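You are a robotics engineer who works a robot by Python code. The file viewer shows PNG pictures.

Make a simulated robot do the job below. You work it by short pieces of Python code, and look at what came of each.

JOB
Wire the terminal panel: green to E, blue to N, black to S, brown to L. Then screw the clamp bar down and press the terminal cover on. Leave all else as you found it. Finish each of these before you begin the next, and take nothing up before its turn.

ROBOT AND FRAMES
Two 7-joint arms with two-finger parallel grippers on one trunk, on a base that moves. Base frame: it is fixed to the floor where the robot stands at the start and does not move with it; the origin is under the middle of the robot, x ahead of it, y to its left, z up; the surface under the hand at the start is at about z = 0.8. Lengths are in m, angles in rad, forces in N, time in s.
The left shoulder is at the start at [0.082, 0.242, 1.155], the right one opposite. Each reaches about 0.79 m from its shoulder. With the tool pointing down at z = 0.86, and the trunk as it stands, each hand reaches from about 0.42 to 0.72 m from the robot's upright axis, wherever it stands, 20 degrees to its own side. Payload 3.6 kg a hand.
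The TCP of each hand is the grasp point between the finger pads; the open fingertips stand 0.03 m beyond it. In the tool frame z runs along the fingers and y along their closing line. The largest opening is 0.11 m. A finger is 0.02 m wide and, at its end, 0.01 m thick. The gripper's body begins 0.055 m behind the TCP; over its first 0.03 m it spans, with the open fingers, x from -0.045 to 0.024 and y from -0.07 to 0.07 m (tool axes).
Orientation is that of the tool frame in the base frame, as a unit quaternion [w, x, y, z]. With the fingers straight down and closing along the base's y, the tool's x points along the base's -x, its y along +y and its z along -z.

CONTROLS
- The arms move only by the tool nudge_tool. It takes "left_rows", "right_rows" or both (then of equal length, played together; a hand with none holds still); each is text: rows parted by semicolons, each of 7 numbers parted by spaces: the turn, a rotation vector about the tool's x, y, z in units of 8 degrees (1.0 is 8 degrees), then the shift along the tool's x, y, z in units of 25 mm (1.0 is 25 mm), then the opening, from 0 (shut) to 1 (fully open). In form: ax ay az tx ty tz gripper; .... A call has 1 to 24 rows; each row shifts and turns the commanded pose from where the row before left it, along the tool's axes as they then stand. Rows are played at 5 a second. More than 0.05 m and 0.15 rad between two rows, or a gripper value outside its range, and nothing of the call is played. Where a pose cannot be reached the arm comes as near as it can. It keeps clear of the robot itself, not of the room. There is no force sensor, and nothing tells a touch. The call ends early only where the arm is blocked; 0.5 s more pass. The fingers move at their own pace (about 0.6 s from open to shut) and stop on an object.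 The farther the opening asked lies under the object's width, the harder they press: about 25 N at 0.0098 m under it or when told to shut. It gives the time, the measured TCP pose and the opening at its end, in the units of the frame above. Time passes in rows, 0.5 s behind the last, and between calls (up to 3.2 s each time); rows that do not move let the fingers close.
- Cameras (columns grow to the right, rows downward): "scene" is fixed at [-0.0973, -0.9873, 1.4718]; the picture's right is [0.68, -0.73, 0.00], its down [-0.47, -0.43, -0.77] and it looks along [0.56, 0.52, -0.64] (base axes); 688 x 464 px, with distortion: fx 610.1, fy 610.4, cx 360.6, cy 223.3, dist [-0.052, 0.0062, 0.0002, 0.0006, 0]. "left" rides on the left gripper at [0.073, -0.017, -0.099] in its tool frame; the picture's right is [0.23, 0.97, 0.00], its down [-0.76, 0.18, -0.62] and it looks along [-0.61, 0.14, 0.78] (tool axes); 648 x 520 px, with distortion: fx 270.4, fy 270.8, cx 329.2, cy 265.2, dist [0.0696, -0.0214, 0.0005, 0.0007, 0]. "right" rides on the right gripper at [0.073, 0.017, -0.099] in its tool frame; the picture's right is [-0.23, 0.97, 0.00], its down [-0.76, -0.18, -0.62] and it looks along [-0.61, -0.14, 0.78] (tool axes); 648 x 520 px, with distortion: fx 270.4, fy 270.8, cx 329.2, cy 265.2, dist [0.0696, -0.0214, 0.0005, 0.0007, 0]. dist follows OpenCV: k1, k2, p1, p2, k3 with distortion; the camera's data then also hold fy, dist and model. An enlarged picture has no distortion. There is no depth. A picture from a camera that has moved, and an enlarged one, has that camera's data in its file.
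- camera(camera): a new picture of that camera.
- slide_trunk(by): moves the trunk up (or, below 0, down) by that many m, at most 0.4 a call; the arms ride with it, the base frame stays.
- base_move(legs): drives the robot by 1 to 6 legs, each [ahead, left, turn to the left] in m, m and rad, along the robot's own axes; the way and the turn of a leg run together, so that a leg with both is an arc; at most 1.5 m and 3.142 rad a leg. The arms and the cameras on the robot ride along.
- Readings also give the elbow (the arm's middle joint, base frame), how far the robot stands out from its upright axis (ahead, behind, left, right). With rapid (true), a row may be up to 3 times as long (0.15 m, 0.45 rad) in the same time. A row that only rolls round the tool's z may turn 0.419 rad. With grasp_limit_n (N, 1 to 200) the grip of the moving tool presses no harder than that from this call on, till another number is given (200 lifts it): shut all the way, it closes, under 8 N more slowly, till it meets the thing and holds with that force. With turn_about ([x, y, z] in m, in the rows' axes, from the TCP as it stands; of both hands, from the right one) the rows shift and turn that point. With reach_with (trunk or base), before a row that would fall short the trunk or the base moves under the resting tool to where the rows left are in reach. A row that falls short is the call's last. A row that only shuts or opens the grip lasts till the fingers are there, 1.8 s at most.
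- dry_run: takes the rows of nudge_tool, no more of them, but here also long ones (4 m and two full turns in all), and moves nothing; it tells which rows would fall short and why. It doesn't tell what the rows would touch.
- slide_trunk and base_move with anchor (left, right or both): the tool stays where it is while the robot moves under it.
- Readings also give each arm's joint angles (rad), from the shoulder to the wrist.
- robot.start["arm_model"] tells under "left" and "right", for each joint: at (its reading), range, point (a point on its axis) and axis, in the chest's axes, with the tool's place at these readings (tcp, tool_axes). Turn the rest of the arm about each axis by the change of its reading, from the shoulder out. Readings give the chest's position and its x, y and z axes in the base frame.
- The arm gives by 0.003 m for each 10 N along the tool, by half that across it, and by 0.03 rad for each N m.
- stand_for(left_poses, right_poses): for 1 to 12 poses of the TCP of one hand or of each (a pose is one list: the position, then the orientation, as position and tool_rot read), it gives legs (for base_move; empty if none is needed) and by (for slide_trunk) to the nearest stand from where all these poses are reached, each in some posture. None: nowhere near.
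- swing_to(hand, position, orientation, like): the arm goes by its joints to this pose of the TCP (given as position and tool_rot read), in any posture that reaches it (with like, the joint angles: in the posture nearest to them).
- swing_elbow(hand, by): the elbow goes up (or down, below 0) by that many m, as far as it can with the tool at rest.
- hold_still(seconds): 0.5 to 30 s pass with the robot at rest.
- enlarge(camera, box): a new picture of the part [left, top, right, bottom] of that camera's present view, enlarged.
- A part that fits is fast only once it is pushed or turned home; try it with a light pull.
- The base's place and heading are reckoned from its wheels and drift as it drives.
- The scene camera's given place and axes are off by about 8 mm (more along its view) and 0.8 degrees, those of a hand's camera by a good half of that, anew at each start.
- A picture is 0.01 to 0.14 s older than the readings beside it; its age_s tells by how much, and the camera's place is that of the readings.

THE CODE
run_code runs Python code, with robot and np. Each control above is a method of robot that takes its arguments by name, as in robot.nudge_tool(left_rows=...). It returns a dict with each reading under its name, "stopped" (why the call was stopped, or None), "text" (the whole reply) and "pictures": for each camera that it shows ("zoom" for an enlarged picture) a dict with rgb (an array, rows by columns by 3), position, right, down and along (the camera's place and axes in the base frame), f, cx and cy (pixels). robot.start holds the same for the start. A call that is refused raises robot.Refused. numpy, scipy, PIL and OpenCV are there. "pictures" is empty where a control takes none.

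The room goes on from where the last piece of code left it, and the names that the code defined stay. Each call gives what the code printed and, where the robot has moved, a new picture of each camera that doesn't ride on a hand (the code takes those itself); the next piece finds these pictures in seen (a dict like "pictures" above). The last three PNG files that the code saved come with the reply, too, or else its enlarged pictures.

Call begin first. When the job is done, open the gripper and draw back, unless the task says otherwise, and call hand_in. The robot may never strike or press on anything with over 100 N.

Request:
begin()

```text
The code runs in /workdir/runs/start0.
time_s: 0.0
left_position: [0.3474, -0.0208, 0.9909]
left_tool_rot: [0.0, 0.0, 1.0, 0.0]
left_opening: 0.1098
left_joint angles: [1.993, 0.161, -1.7, 2.0, 2.262, -1.667, 2.311]
left_elbow: [0.386, 0.2633, 1.2274]
right_position: [0.2974, -0.3714, 1.0694]
right_tool_rot: [0.0, 0.001, 1.0, 0.0]
right_opening: 0.11
right_joint angles: [0.576, 2.094, -0.218, 2.407, -1.567, 1.635, -3.011]
right_elbow: [0.0487, -0.511, 1.3039]
trunk travel left (down, up): [-0.271, 0.492]
robot x, y, heading: [0.003, -0.0021, -0.003]
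stands out: [0.452, 0.272, 0.325, 0.594]
chest position: [0.0639, -0.0001, 1.1588]
chest axes: [[0.9846, 0.0, -0.1747], [0.0, 1.0, 0.0002], [0.1747, -0.0002, 0.9846]]
at 0 s; pictures: scene
```

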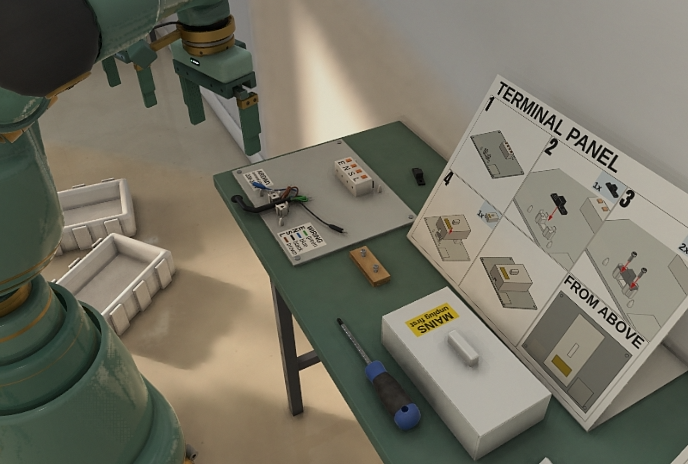

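```python
from PIL import Image
import cv2
print(robot.start.keys())
print(robot.start['arm_model'])
def save(p,name):
    Image.fromarray(p['rgb']).save(name)
def zoom(cam,box,name):
    r=robot.enlarge(camera=cam,box=box); p=r['pictures']['zoom']; save(p,name); return p
z1=zoom('scene',[210,110,440,290],'a.png')
z2=zoom('scene',[400,60,688,300],'b.png')
z3=zoom('scene',[400,210,688,440],'c.png')
print({k:v for k,v in z1.items() if k!='rgb'}, z1['rgb'].shape)
```

```text
dict_keys(['stopped', 'text', 'time_s', 'left_position', 'left_tool_rot', 'left_opening', 'left_joint angles', 'left_elbow', 'right_position', 'right_tool_rot', 'right_opening', 'right_joint angles', 'right_elbow', 'trunk travel left (down, up)', 'robot x, y, heading', 'stands out', 'chest position', 'chest axes', 'pictures', 'arm_model'])
{'left': {'at': [1.99369, 0.16127, -1.69925, 2.00102, 2.26212, -1.66679, 2.31134], 'range': [[-1.15192, 2.96706], [-0.40143, 2.56563], [-2.56563, 2.56563], [0.03491, 2.51327], [-2.86234, 2.86234], [-2.86234, 2.86234], [-3.00197, 3.00197]], 'point': [[0.0195, 0.1739, 0.0002], [0.0195, 0.2419, 0.0001], [0.1037, 0.257, 0.0381], [0.306, 0.2635, 0.1251], [0.3142, 0.1677, 0.1154], [0.2759, -0.0197, 0.0732], [0.2856, -0.0197, 0.019]], 'axis': [[0.0, -1.0, 0.0002], [-0.4108, 0.0002, 0.9117], [-0.8999, -0.1606, -0.4054], [0.3887, 0.1262, -0.9127], [0.1956, 0.9567, 0.2156], [-0.7174, 0.5838, 0.3802], [-0.1752, 0.0003, 0.9845]], 'slides': [False, False, False, False, False, False, False], 'tcp': [0.3092, -0.0197, -0.1139], 'tool_axes': [[-0.9845, -0.0009, -0.1752], [-0.0008, 1.0, -0.0004], [0.1752, -0.0003, -0.9845]]}, 'right': {'at': [0.57613, 2.0944, -0.21799, 2.40629, -1.56818, 1.6352, -3.00982], 'range': [[-1.15192, 2.96706], [-0.40143, 2.56563], [-2.56563, 2.56563], [0.03491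, 2.51327], [-2.86234, 2.86234], [-2.86234, 2.86234], [-3.00197, 3.00197]], 'point': [[0.0194, -0.1735, 0.0002], [0.0194, -0.2415, 0.0002], [-0.0061, -0.3225, 0.0395], [-0.0388, -0.5148, 0.142], [0.0514, -0.4816, 0.1529], [0.2119, -0.37, 0.1413], [0.2215, -0.37, 0.0871]], 'axis': [[0.0, -1.0, 0.0002], [-0.8384, -0.0001, -0.5451], [-0.2726, -0.8659, 0.4193], [-0.2795, 0.4883, 0.8267], [0.8198, 0.5696, -0.0593], [-0.0235, 0.8585, -0.5123], [0.1752, -0.0001, -0.9845]], 'slides': [False, False, False, False, False, False, False], 'tcp': [0.2452, -0.3701, -0.0458], 'tool_axes': [[-0.9845, 0.001, -0.1752], [0.001, 1.0, 0.0001], [0.1752, -0.0001, -0.9845]]}}
{'position': array([-0.0973, -0.9873,  1.4718]), 'right': array([ 0.6791, -0.734 ,  0.    ]), 'down': array([-0.4689, -0.4338, -0.7694]), 'along': array([ 0.5648,  0.5225, -0.6387]), 'f': 1547.5, 'cx': 435.0, 'cy': 288.8, 'age_s': 0.055} (459, 688, 3)
at 4 s; pictures: a.png, b.png, c.png
```

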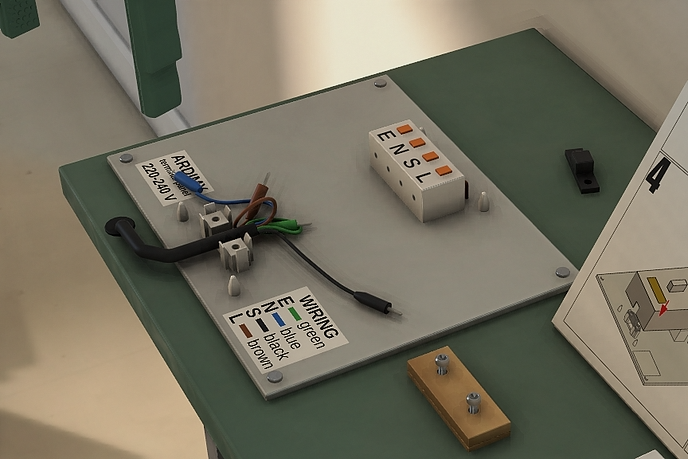

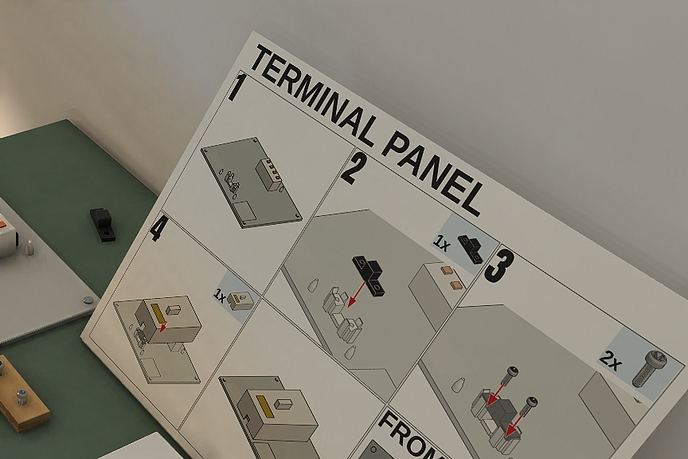

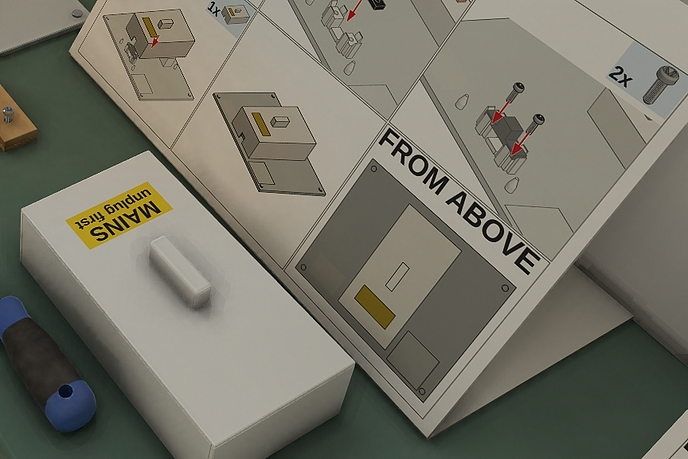

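```python
z1=zoom('scene',[225,160,340,240],'a.png')
l=robot.camera(camera='left')['pictures']['left']; save(l,'b.png')
r=robot.camera(camera='right')['pictures']['right']; save(r,'c.png')
print({k:v for k,v in l.items() if k!='rgb'})
print({k:v for k,v in r.items() if k!='rgb'})
print({k:v for k,v in robot.start['pictures']['scene'].items() if k!='rgb'})
```

```text
{'position': array([ 0.2747, -0.0361,  1.0899]), 'right': array([-2.280e-01,  9.736e-01,  2.000e-04]), 'down': array([0.7612, 0.1781, 0.6236]), 'along': array([ 0.6072,  0.1422, -0.7817]), 'f': 270.4, 'cx': 329.2, 'cy': 265.2, 'fy': 270.8, 'dist': array([ 0.0696, -0.0214,  0.0005,  0.0007,  0.    ]), 'model': 'radial', 'age_s': 0.046}
{'position': array([ 0.2244, -0.3535,  1.1671]), 'right': array([2.289e-01, 9.734e-01, 6.000e-04]), 'down': array([ 0.7618, -0.1796,  0.6224]), 'along': array([ 0.606 , -0.1421, -0.7826]), 'f': 270.4, 'cx': 329.2, 'cy': 265.2, 'fy': 270.8, 'dist': array([ 0.0696, -0.0214,  0.0005,  0.0007,  0.    ]), 'model': 'radial', 'age_s': 0.022}
{'position': array([-0.0973, -0.9873,  1.4718]), 'right': array([ 0.6791, -0.734 ,  0.    ]), 'down': array([-0.4689, -0.4338, -0.7694]), 'along': array([ 0.5648,  0.5225, -0.6387]), 'f': 610.1, 'cx': 360.6, 'cy': 223.3, 'fy': 610.4, 'dist': array([-0.052 ,  0.0062,  0.0002,  0.0006,  0.    ]), 'model': 'radial', 'age_s': 0.1}
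at 7 s; pictures: a.png, b.png, c.png
```

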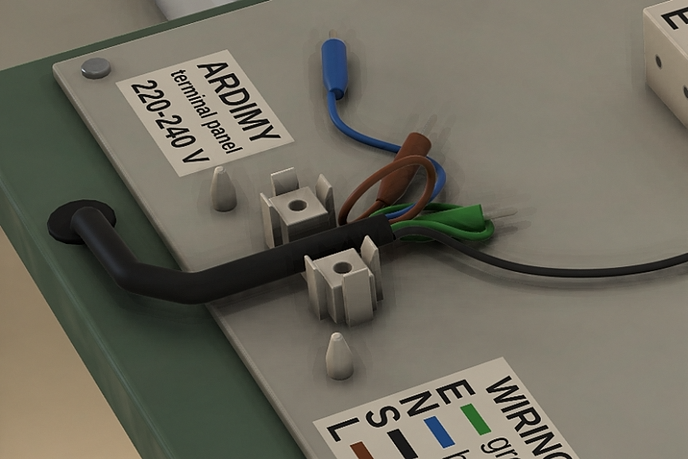

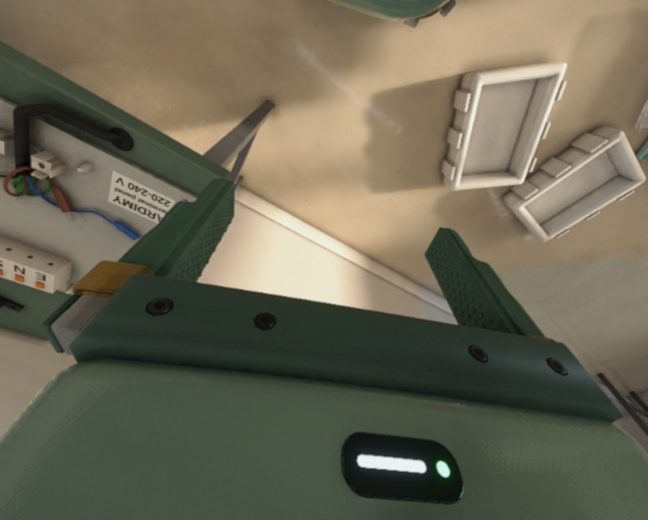

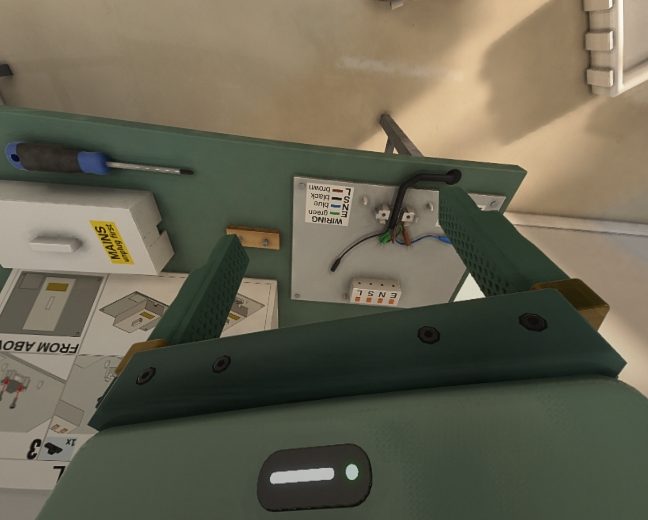

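```python
import time
from scipy.spatial.transform import Rotation as Rot
np.set_printoptions(precision=4,suppress=True)
def ray(p,u,v):
    if 'dist' in p and p['dist'] is not None:
        K=np.array([[p['f'],0,p['cx']],[0,p.get('fy',p['f']),p['cy']],[0,0,1.]])
        x,y=cv2.undistortPointsIter(np.array([[[u,v]]],float),K,np.array(p['dist'],float),None,None,(3,50,1e-9))[0,0]
    else:
        x,y=(u-p['cx'])/p['f'],(v-p['cy'])/p['f']
    d=np.array(p['along'])+x*np.array(p['right'])+y*np.array(p['down'])
    return np.array(p['position'],float),d/np.linalg.norm(d)
def onz(p,u,v,z):
    o,d=ray(p,u,v); return o+d*(z-o[2])/d[2]
def proj(p,X):
    X=np.atleast_2d(X)-np.array(p['position'])
    c=np.stack([X@p['right'],X@p['down'],X@p['along']],1)
    if 'dist' in p and p['dist'] is not None:
        K=np.array([[p['f'],0,p['cx']],[0,p.get('fy',p['f']),p['cy']],[0,0,1.]])
        return cv2.projectPoints(c,np.zeros(3),np.zeros(3),K,np.array(p['dist'],float))[0][:,0].squeeze()
    return (c[:,:2]/c[:,2:]*p['f']+[p['cx'],p['cy']]).squeeze()
def tri(obs):
    A=np.zeros((3,3));b=np.zeros(3);rs=[]
    for p,u,v in obs:
        o,d=ray(p,u,v);M=np.eye(3)-np.outer(d,d);A+=M;b+=M@o;rs.append((o,M))
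    X=np.linalg.solve(A,b)
    return X,np.array([np.linalg.norm(M@(X-o)) for o,M in rs])
S0=robot.start['pictures']['scene']
R0=r;L0=l
zs=zoom('scene',[210,110,440,290],'a.png')
for n,a,b in [('rivet nearR',(274,377),(302,184)),('rivet farR',(562,272),(297,296)),('rivet nearL',(126,158),(494,203)),('screw1',(442,357),(265,241)),('black tip',(401,315),(331,272))]:
    print(n,tri([(zs,*a),(R0,*b)]))
for n,a in [('rivet farL',(380,84)),('bar',(582,172)),('table corner',(60,166)),('tc2',(531,28)),('block',(412,200))]:
    print(n,onz(zs,*a,0.8))
for n,a in [('sd tip',(339,320)),('sd end',(410,422)),('cover',(382,345)),('cover',(477,458)),('cover',(551,420)),('board',(407,240)),('board',(586,432))]:
    print(n,onz(S0,*a,0.8))
zr=zoom('right',[280,160,500,330],'b.png')
```

```text
rivet nearR (array([ 0.3599, -0.424 ,  0.8021]), array([0.0012, 0.0012]))
rivet farR (array([ 0.5623, -0.4946,  0.8064]), array([0.0006, 0.0006]))
rivet nearL (array([ 0.4488, -0.1658,  0.8041]), array([0.0004, 0.0004]))
screw1 (array([ 0.4293, -0.5029,  0.8191]), array([0.0035, 0.0035]))
black tip (array([ 0.5011, -0.4193,  0.7901]), array([0.0243, 0.0243]))
rivet farL [ 0.6569 -0.229   0.8   ]
bar [ 0.6718 -0.4255  0.8   ]
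table corner [ 0.4114 -0.1327  0.8   ]
tc2 [ 0.808  -0.2613  0.8   ]
block [ 0.5599 -0.3565  0.8   ]
sd tip [ 0.3145 -0.5637  0.8   ]
sd end [ 0.2547 -0.7453  0.8   ]
cover [ 0.3223 -0.6397  0.8   ]
cover [ 0.2708 -0.8347  0.8   ]
cover [ 0.3758 -0.8739  0.8   ]
board [ 0.5173 -0.5242  0.8   ]
board [ 0.39   -0.9147  0.8   ]
at 11 s; pictures: a.png, b.png
```

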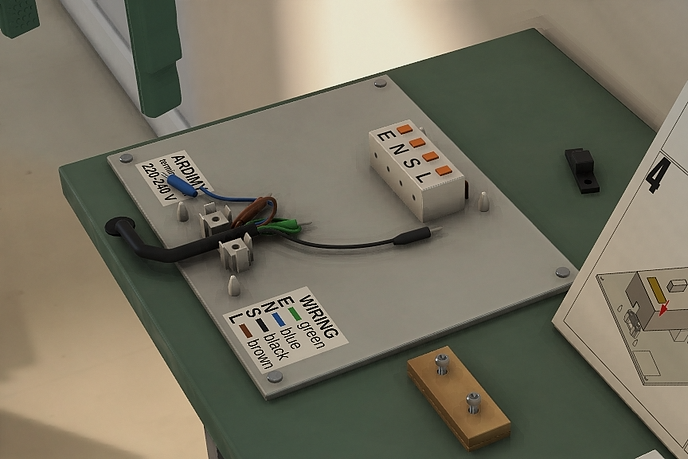

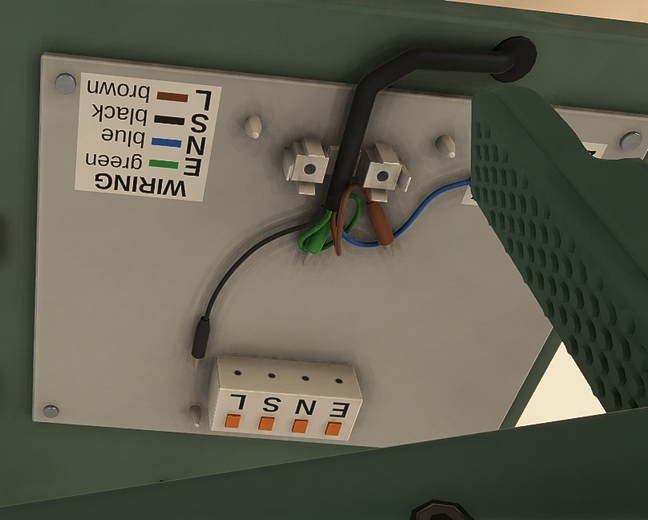

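```python
ims=[]
for i in range(6):
    robot.hold_still(seconds=2)
    p=robot.enlarge(camera='scene',box=[235,150,375,245])['pictures']['zoom']
    ims.append(p['rgb'])
def grid(ims,nc,name,scale=1.0):
    h=max(i.shape[0] for i in ims);w=max(i.shape[1] for i in ims)
    nr=(len(ims)+nc-1)//nc
    G=np.zeros((nr*h,nc*w,3),np.uint8)
    for k,i in enumerate(ims):
        G[(k//nc)*h:(k//nc)*h+i.shape[0],(k%nc)*w:(k%nc)*w+i.shape[1]]=i
    if scale!=1: G=cv2.resize(G,None,fx=scale,fy=scale,interpolation=cv2.INTER_AREA)
    Image.fromarray(G).save(name)
grid(ims,2,'a.png')
```

```text
at 26 s; pictures: scene, a.png
```

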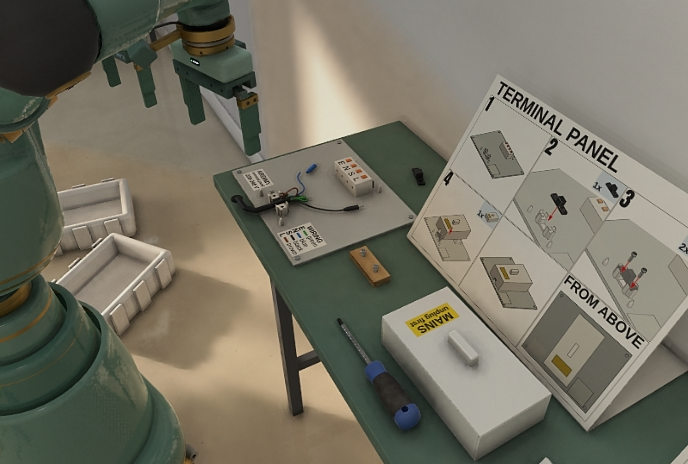

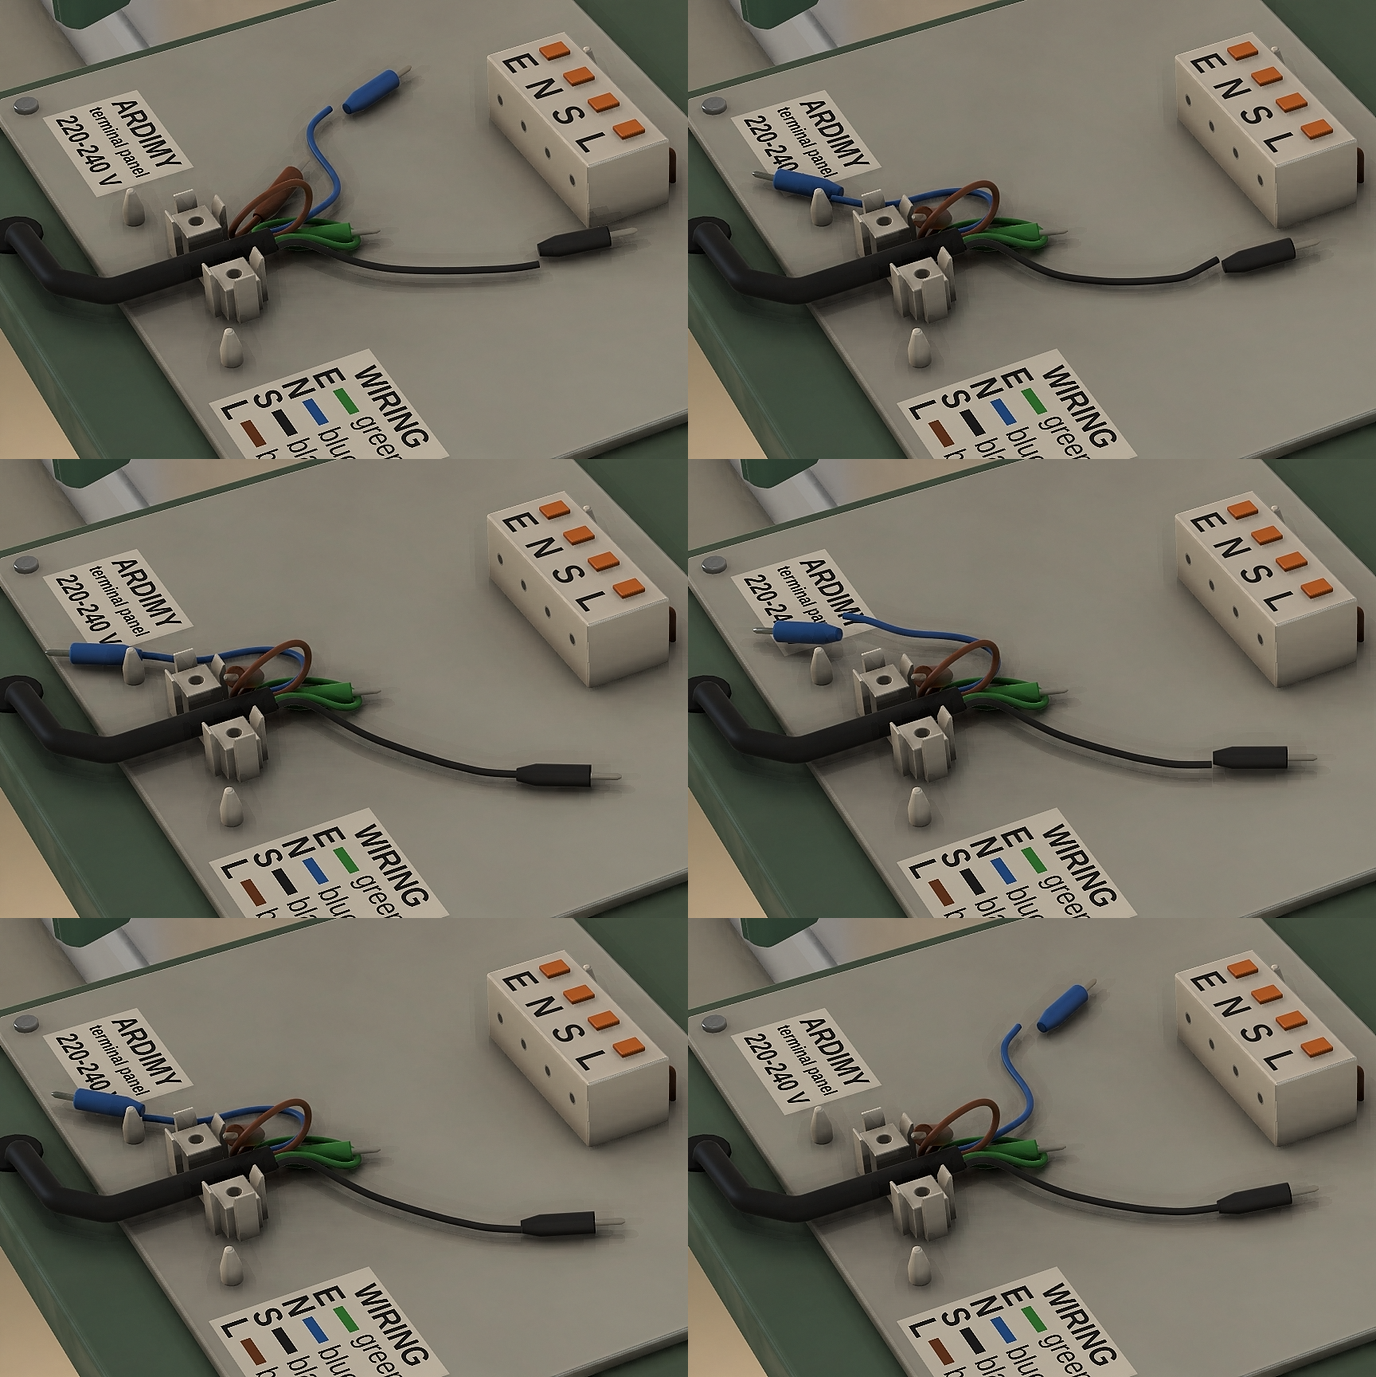

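```python
def q2R(q): return Rot.from_quat([q[1],q[2],q[3],q[0]]).as_matrix()
def R2q(R):
    q=Rot.from_matrix(R).as_quat(); return [float(q[3]),float(q[0]),float(q[1]),float(q[2])]
def Rz(d): return Rot.from_euler('z',d,degrees=True).as_matrix()
def Ry(d): return Rot.from_euler('y',d,degrees=True).as_matrix()
def Rx(d): return Rot.from_euler('x',d,degrees=True).as_matrix()
RD=np.diag([-1.,1,-1])
def Rdown(yaw,pitch=0,roll=0):
    # pitch>0: fingers lean to point forward
    return Rz(yaw)@Ry(-pitch)@Rx(roll)@RD
ST={}
def upd(r):
    ST.update({k:v for k,v in r.items() if k not in('pictures',)}); return r
upd(robot.hold_still(seconds=0.5))
def pose(h): return np.array(ST[h+'_position'],float),q2R(ST[h+'_tool_rot'])
CMD={h:pose(h) for h in('left','right')}
GR={'left':1.0,'right':1.0}
def mkrows(p0,R0,p1,R1,g0,g1,step,astep,n=None):
    rv=Rot.from_matrix(R0.T@R1).as_rotvec()
    if n is None: n=max(1,int(np.ceil(np.linalg.norm(p1-p0)/step-1e-9)),int(np.ceil(np.linalg.norm(rv)/astep-1e-9)))
    rows=[];R=R0.copy();dR=Rot.from_rotvec(rv/n).as_matrix()
    for i in range(n):
        t=R.T@((p1-p0)/n)
        rows.append(list(np.degrees(rv/n)/8)+list(t/0.025)+[g0+(g1-g0)*(i+1)/n])
        R=R@dR
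    return rows
def fmt(rows): return '; '.join(' '.join('%.5f'%x for x in r) for r in rows)
def play(h,rows,**kw):
    for i in range(0,len(rows),24):
        r=upd(robot.nudge_tool(**{h+'_rows':fmt(rows[i:i+24])},**kw))
        if r['stopped']:
            print('STOPPED',r['stopped']); CMD[h]=pose(h); return r
    return r
def move(h,p=None,R=None,g=None,step=0.02,astep=0.1,verbose=True,**kw):
    p0,R0=CMD[h]
    p1=p0 if p is None else np.array(p,float); R1=R0 if R is None else R
    g1=GR[h] if g is None else g
    rows=mkrows(p0,R0,p1,R1,g1,g1,step,astep)
    CMD[h]=(p1,R1);GR[h]=g1
    r=play(h,rows,**kw)
    pm,Rm=pose(h)
    if verbose: print(h,'at',pm,'err mm',(pm-p1)*1000,'rot err deg',np.degrees(Rot.from_matrix(Rm@R1.T).as_rotvec()).round(2),'open',ST[h+'_opening'])
    return r
def cam(c):
    r=robot.camera(camera=c); return r['pictures'][c]
rows=mkrows(*CMD['right'],np.array([0.49,-0.32,0.92]),Rdown(-19),1,1,0.02,0.1)
print(robot.dry_run(right_rows=fmt(rows))['text'])
r=move('right',[0.49,-0.32,0.92],Rdown(-19))
print(r['text'])
P1=cam('right');save(P1,'a.png')
z=zoom('right',[200,30,460,240],'b.png')
```

```text
every row is in reach
right at [ 0.4897 -0.317   0.9227] err mm [-0.3  3.   2.7] rot err deg [ 0.21 -0.15  0.24] open 0.11
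time_s: 32.9
left_position: [0.3473, -0.021, 0.9908]
left_tool_rot: [0.0, 0.001, 1.0, 0.0]
left_opening: 0.1098
left_joint angles: [1.993, 0.161, -1.7, 2.0, 2.262, -1.667, 2.311]
left_elbow: [0.386, 0.2633, 1.2274]
right_position: [0.4897, -0.317, 0.9227]
right_tool_rot: [0.001, 0.163, 0.987, 0.002]
right_opening: 0.11
right_joint angles: [-0.775, 2.367, 0.531, 1.813, -1.511, 1.11, -2.426]
right_elbow: [0.2914, -0.4487, 1.2704]
right joints allow a turn about the tool's z of: [5.411, -0.524]
trunk travel left (down, up): [-0.271, 0.492]
robot x, y, heading: [0.003, -0.0021, -0.003]
stands out: [0.543, 0.272, 0.325, 0.528]
chest position: [0.0638, -0.0001, 1.1589]
chest axes: [[0.9847, 0.0, -0.1745], [0.0, 1.0, 0.0002], [0.1745, -0.0002, 0.9847]]
at 33 s; pictures: scene, a.png, b.png
```

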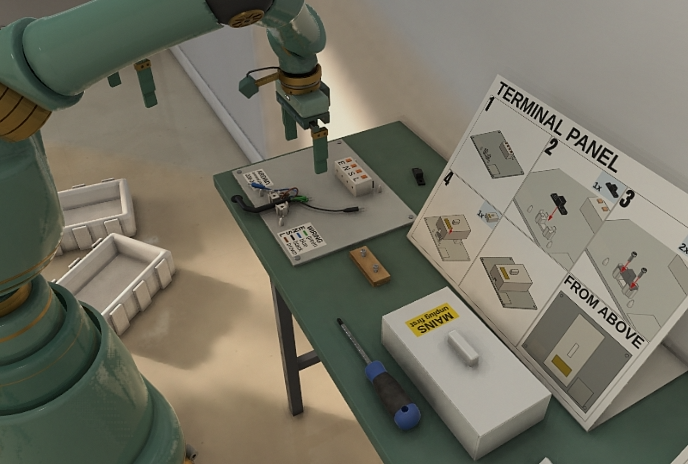

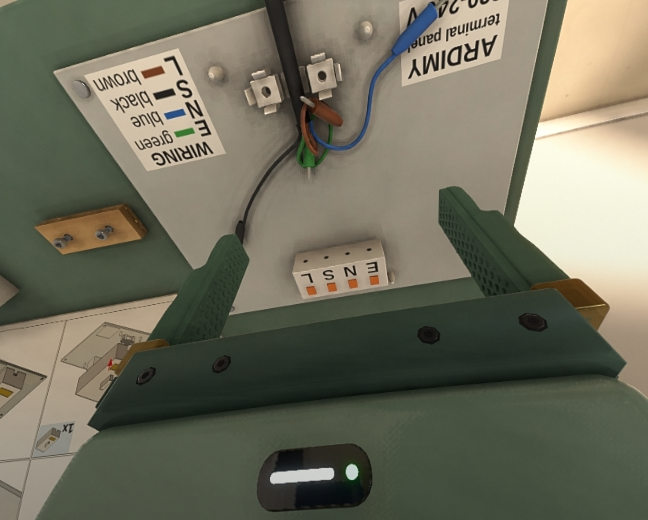

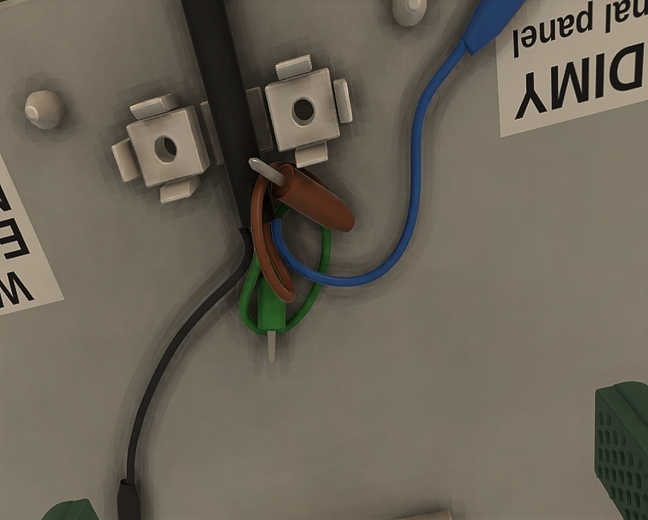

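```python
ims=[]
for i in range(6):
    r=robot.enlarge(camera='right',box=[255,70,375,190]); p=r['pictures']['zoom']; print(r['text'][:200].replace('\n',' | '),r.get('time_s'))
    ims.append(p['rgb'])
    robot.hold_still(seconds=0.5)
grid(ims,3,'a.png',0.8)
z=zoom('scene',[260,175,330,222],'b.png')
```

```text
4.51 times; it has an f, cx and cy of its own None
4.51 times; it has an f, cx and cy of its own None
4.51 times; it has an f, cx and cy of its own None
4.51 times; it has an f, cx and cy of its own None
4.51 times; it has an f, cx and cy of its own None
4.51 times; it has an f, cx and cy of its own None
at 40 s; pictures: scene, a.png, b.png
```

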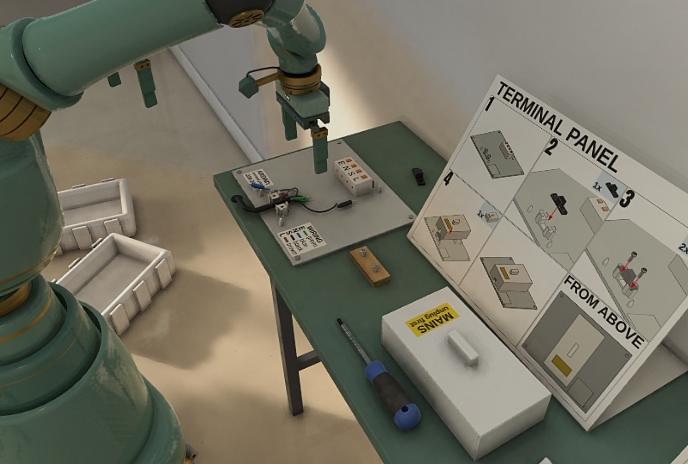

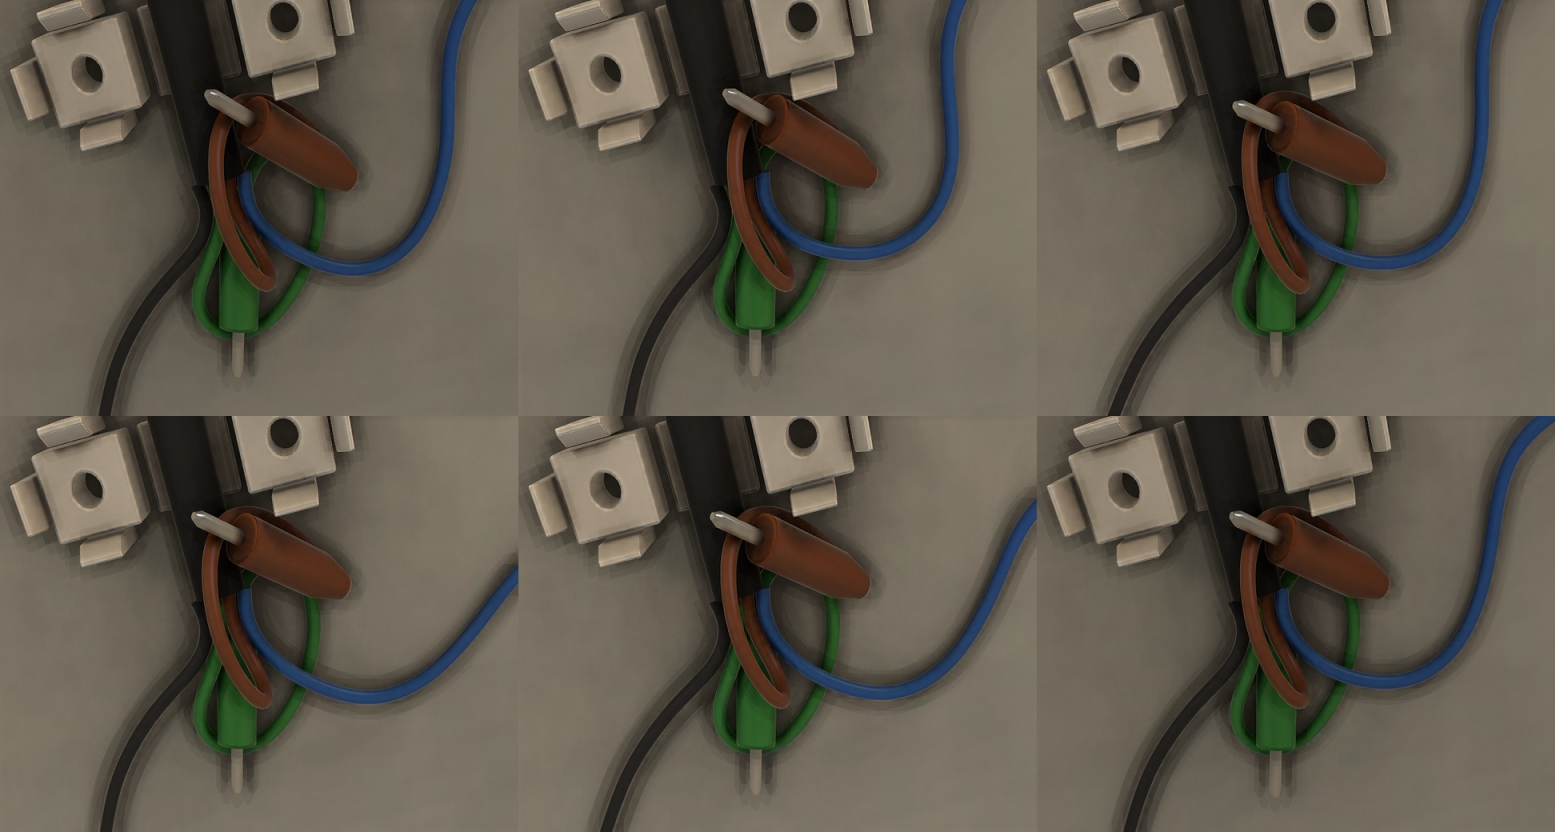

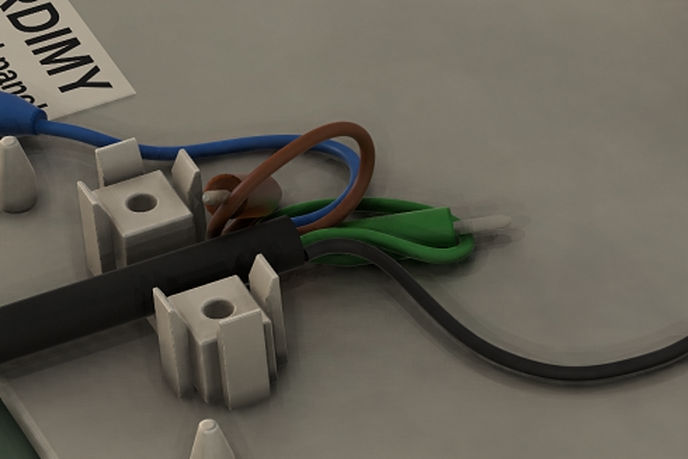

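```python
def zoomat(c,X,half=54,ref=None):
    p=ref if ref is not None else cam(c)
    u,v=proj(p,X)
    H,W=p['rgb'].shape[:2]
    hw=half;hh=half*H/W
    u=min(max(u,hw),W-hw);v=min(max(v,hh),H-hh)
    box=[int(round(u-hw)),int(round(v-hh)),int(round(u+hw)),int(round(v+hh))]
    return robot.enlarge(camera=c,box=box)['pictures']['zoom']
Xblock=onz(P1,340,272,0.825);Xlab=onz(P1,160,110,0.804);Xpost=onz(P1,294,84,0.82)
print(Xblock,Xlab,Xpost)
VIEWS=[]
def view(h='right',half=60):
    p=cam(h)
    d={'raw':p,'pose':pose(h),'block':zoomat(h,Xblock,half,p),'lab':zoomat(h,Xlab,half+15,p),'post':zoomat(h,Xpost,half,p)}
    VIEWS.append(d);return d
d=view()
grid([d['block']['rgb'],d['lab']['rgb'],d['post']['rgb']],3,'a.png')
move('right',[0.49,-0.32,0.92])
move('right',[0.49,-0.32,0.92])
```

```text
[ 0.5707 -0.3535  0.825 ] [ 0.3975 -0.3926  0.804 ] [ 0.4323 -0.3042  0.82  ]
right at [ 0.4907 -0.3171  0.9211] err mm [0.7 2.9 1.1] rot err deg [ 0.21 -0.15  0.36] open 0.11
right at [ 0.4907 -0.3171  0.9211] err mm [0.7 2.9 1.1] rot err deg [ 0.21 -0.15  0.36] open 0.11
at 46 s; pictures: scene, a.png
```

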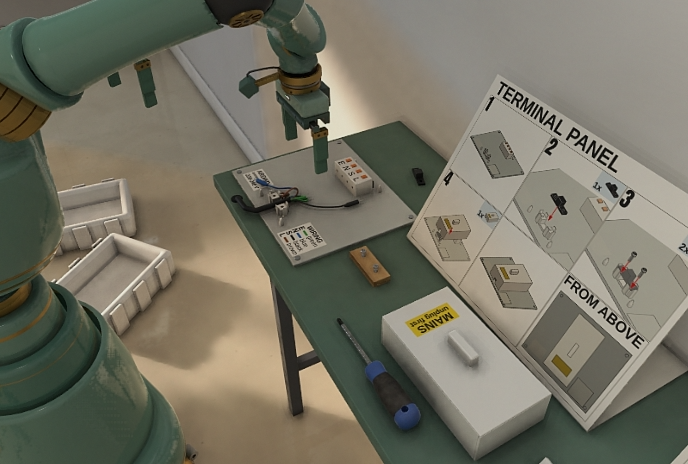

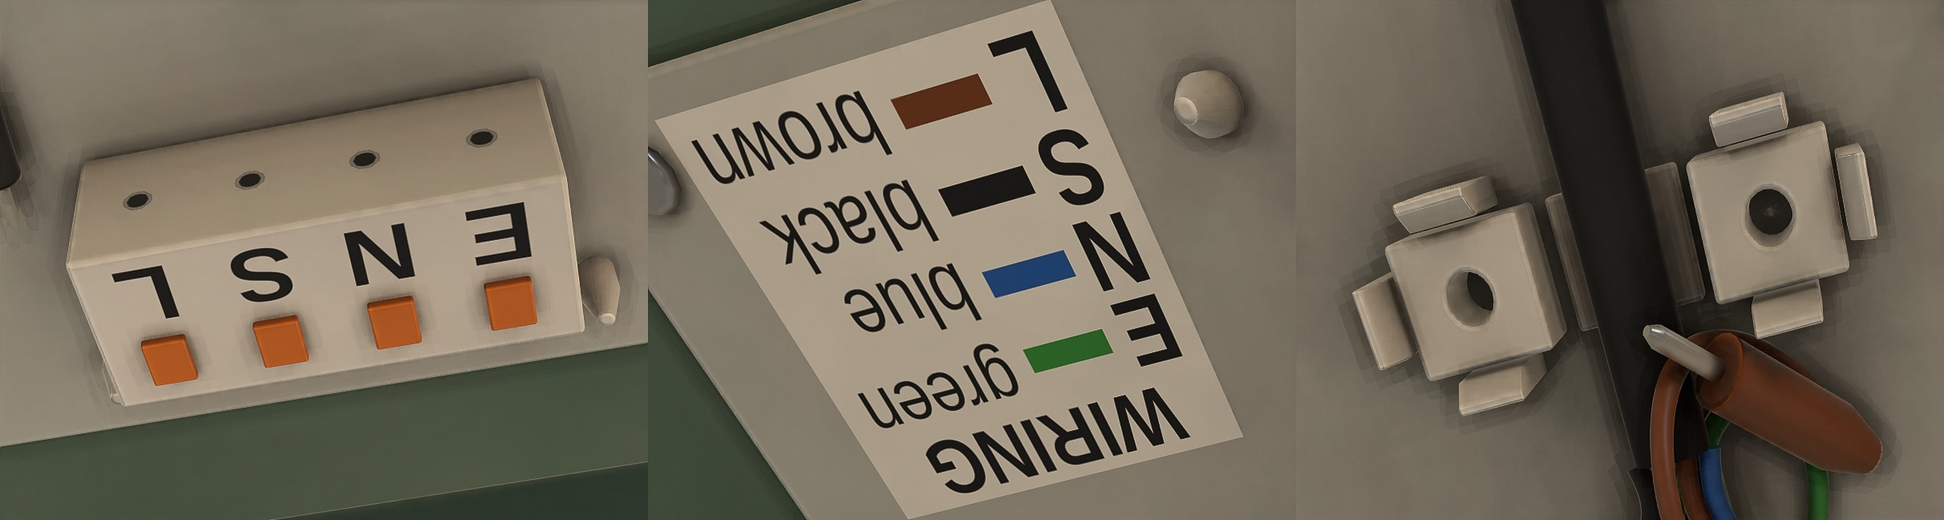

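```python
def goto(h,p=None,R=None,g=None,tol=0.0004,it=3,verbose=True,**kw):
    p1=CMD[h][0] if p is None else np.array(p,float); R1=CMD[h][1] if R is None else R
    r=move(h,p1,R1,g,verbose=False,**kw)
    for i in range(it):
        if r['stopped']: break
        pm,Rm=pose(h)
        ea=np.linalg.norm(Rot.from_matrix(Rm@R1.T).as_rotvec())
        if np.linalg.norm(pm-p1)<tol and ea<0.004: break
        CMD[h]=(pm,Rm)
        r=move(h,p1,R1,verbose=False)
    pm,Rm=pose(h)
    if verbose: print(h,'at',pm,'err mm',((pm-p1)*1000).round(1),'rot err',np.degrees(Rot.from_matrix(Rm@R1.T).as_rotvec()).round(2),'open',ST[h+'_opening'],'t',ST['time_s'])
    return r
for p,R in [([0.47,-0.32,0.90],Rdown(-19)),([0.45,-0.30,0.93],Rdown(0)),([0.46,-0.33,0.92],Rdown(-45)),([0.46,-0.35,0.92],Rdown(-70)),([0.47,-0.32,0.90],Rdown(-19,20)),([0.49,-0.32,0.93],Rdown(-19,-15)),([0.46,-0.34,0.93],Rdown(-19,0,15)),([0.46,-0.31,0.93],Rdown(-19,0,-15))]:
    goto('right',p,R)
    d=view()
grid([v['raw']['rgb'] for v in VIEWS],3,'a.png',0.8)
```

```text
right at [ 0.4705 -0.3214  0.9023] err mm [ 0.5 -1.4  2.3] rot err [ 0.23 -0.04  0.24] open 0.11 t 51.1
right at [ 0.4499 -0.2993  0.9298] err mm [-0.1  0.7 -0.2] rot err [ 0.    0.46 -0.34] open 0.11 t 54.3
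right at [ 0.4596 -0.3319  0.9203] err mm [-0.4 -1.9  0.3] rot err [ 0.32 -0.13 -0.18] open 0.11 t 58.0
right at [ 0.4604 -0.3505  0.9186] err mm [ 0.4 -0.5 -1.4] rot err [-0.16 -0.03  0.2 ] open 0.11 t 61.0
right at [ 0.4694 -0.3199  0.8981] err mm [-0.6  0.1 -1.9] rot err [-0.14  0.05 -0.08] open 0.11 t 65.2
right at [ 0.4888 -0.3187  0.9286] err mm [-1.2  1.3 -1.4] rot err [0.21 0.11 0.17] open 0.11 t 68.3
right at [ 0.4576 -0.3415  0.9303] err mm [-2.4 -1.5  0.3] rot err [0.04 0.05 0.08] open 0.11 t 71.3
right at [ 0.4604 -0.3086  0.9293] err mm [ 0.4  1.4 -0.7] rot err [ 0.26 -0.43  0.25] open 0.11 t 74.5
at 75 s; pictures: scene, a.png
```

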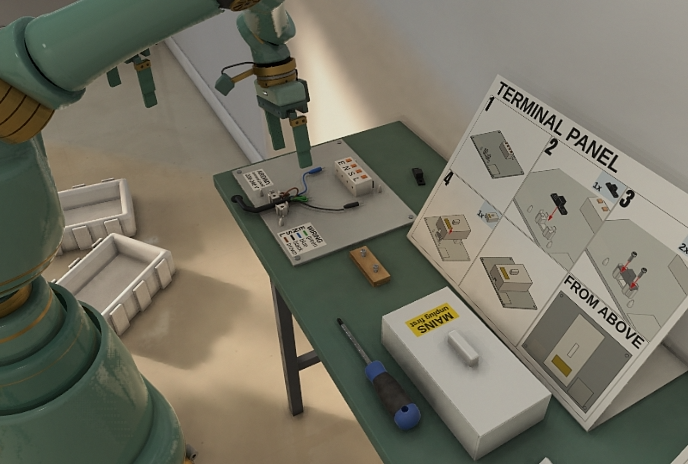

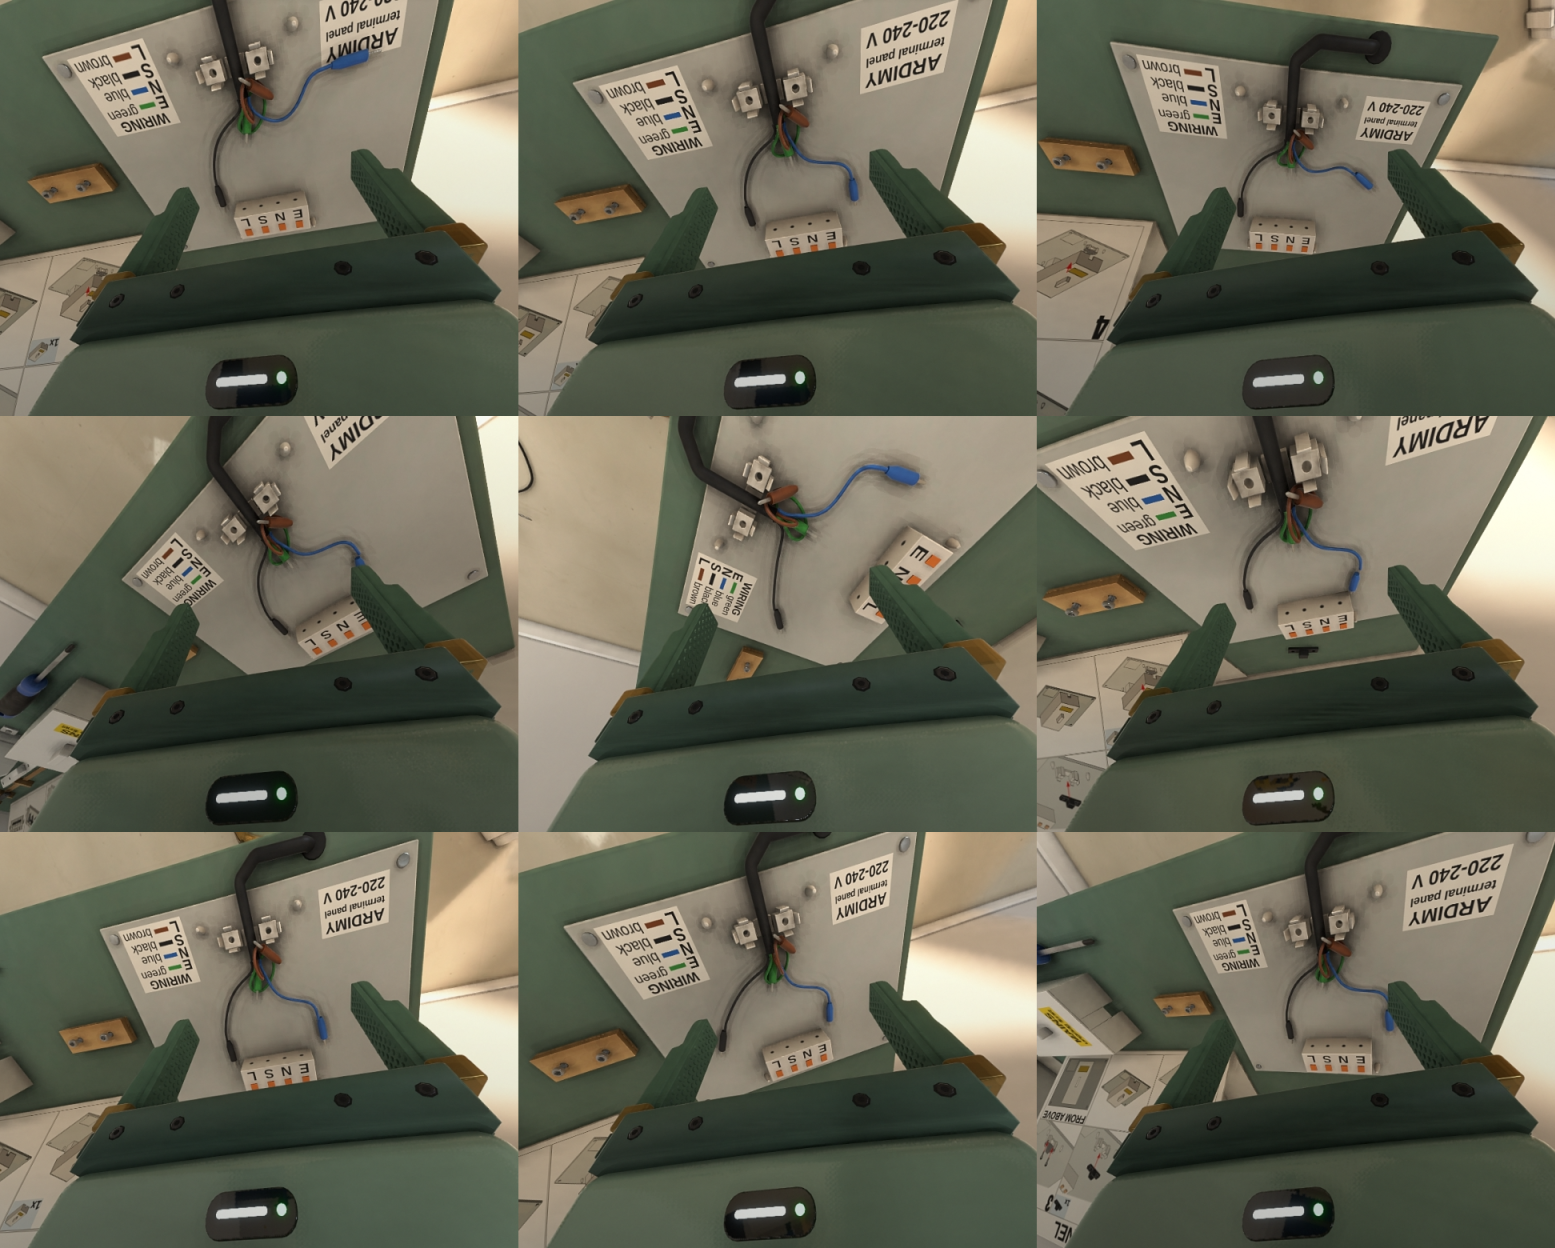

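```python
from scipy.optimize import least_squares
d=VIEWS[0]
FE={}
for n,uv in zip(['hL','hS','hN','hE'],[(137,200),(250,180),(365,159),(482,137)]): FE[n]=onz(d['block'],*uv,0.816)
for n,uv in zip(['cbr','cbk','cbl','cgr'],[(941-648,102),(986-648,192),(1028-648,274),(1067-648,351)]): FE[n]=onz(d['lab'],*uv,0.804)
def blob(p,X,rad_m,area_m2,thr=0.62):
    uv=proj(p,X); dist=np.linalg.norm(X-p['position']); s=p['f']/((X-p['position'])@p['along'])
    H,W=p['rgb'].shape[:2]
    if not(5<uv[0]<W-5 and 5<uv[1]<H-5): return None
    g=p['rgb'].astype(float).min(2)
    rr=int(rad_m*s+25)
    sub=g[max(0,int(uv[1])-rr):int(uv[1])+rr,max(0,int(uv[0])-rr):int(uv[0])+rr]
    hi=np.percentile(sub,70); lo=np.percentile(sub,0.3)
    m=(g<lo+(hi-lo)*0.4).astype(np.uint8)
    n,lab,st,ce=cv2.connectedComponentsWithStats(m)
    best=None
    for i in range(1,n):
        a=st[i,4]/s/s
        if not(area_m2*0.25<a<area_m2*2.2): continue
        x,y,w,h=st[i,:4]
        if x==0 or y==0 or x+w==W or y+h==H: continue
        pts=np.argwhere(lab==i)[:,::-1].astype(np.int32)
        if st[i,4]/(cv2.contourArea(cv2.convexHull(pts))+1)<0.93: continue
        e=np.linalg.norm(ce[i]-uv)/s
        if e<rad_m and(best is None or e<best[0]): best=(e,ce[i])
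    return None if best is None else best[1]
OBS=[]
ims=[]
for k,d in enumerate(VIEWS):
    a=d['block']['rgb'].copy();b=d['lab']['rgb'].copy()
    for n,X in FE.items():
        key='block' if n[0]=='h' else 'lab'
        c=blob(d[key],X,0.007 if n[0]=='h' else 0.005,6e-6 if n[0]=='h' else 55e-6)
        im=a if n[0]=='h' else b
        cv2.circle(im,tuple(int(x) for x in proj(d[key],X)),4,(0,255,255),-1)
        if c is not None:
            OBS.append((k,key,n,c)); cv2.circle(im,tuple(int(x) for x in c),14,(255,0,0),2);cv2.putText(im,n,tuple(int(x) for x in c),0,1,(255,255,0),2)
    ims+=[a,b]
grid(ims,6,'a.png',0.45)
print(len(OBS))
```

```text
70
at 75 s; pictures: a.png
```

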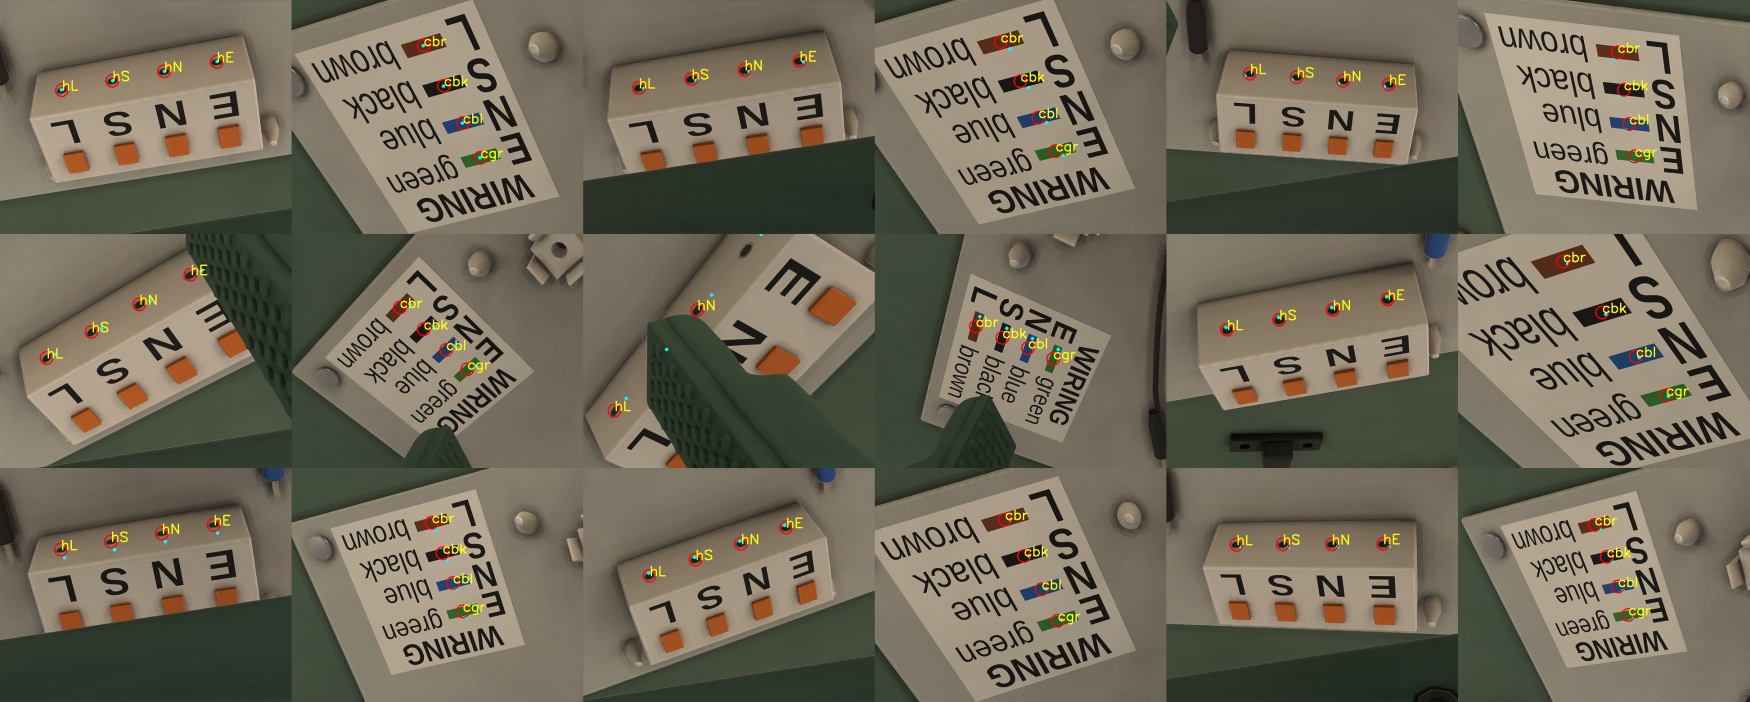

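```python
print(CMD['right'][0],pose('right')[0])
move('right',[0.37,-0.30,1.03],Rdown(-10))
a=np.radians(-19)
r=upd(robot.base_move(legs=[[0,0,a],[0.04,-0.05,0]]))
print(r['text'])
for h in('left','right'): CMD[h]=pose(h)
grid([cam('left')['rgb'],cam('right')['rgb']],2,'a.png')
```

```text
[ 0.46 -0.31  0.93] [ 0.4604 -0.3086  0.9293]
right at [ 0.3691 -0.3023  1.0284] err mm [-0.9 -2.3 -1.6] rot err deg [-0.03 -0.34  0.24] open 0.11
time_s: 82.2
left_position: [0.3447, -0.1934, 0.992]
left_tool_rot: [0.0, 0.165, 0.986, 0.0]
left_opening: 0.1098
left_joint angles: [2.002, 0.161, -1.695, 2.002, 2.271, -1.669, 2.313]
left_elbow: [0.4699, 0.0646, 1.2268]
right_position: [0.2753, -0.4662, 1.0274]
right_tool_rot: [0.002, 0.249, 0.968, 0.0]
right_opening: 0.11
right_joint angles: [-0.284, 2.072, 0.539, 2.302, -1.67, 1.538, -2.492]
right_elbow: [0.0259, -0.6003, 1.2877]
trunk travel left (down, up): [-0.269, 0.494]
robot x, y, heading: [0.0237, -0.0616, -0.329]
stands out: [0.453, 0.318, 0.325, 0.585]
chest position: [0.0825, -0.0832, 1.1548]
chest axes: [[0.931, -0.3188, -0.1777], [0.3241, 0.946, 0.0006], [0.1679, -0.0581, 0.9841]]
at 82 s; pictures: scene, a.png
```

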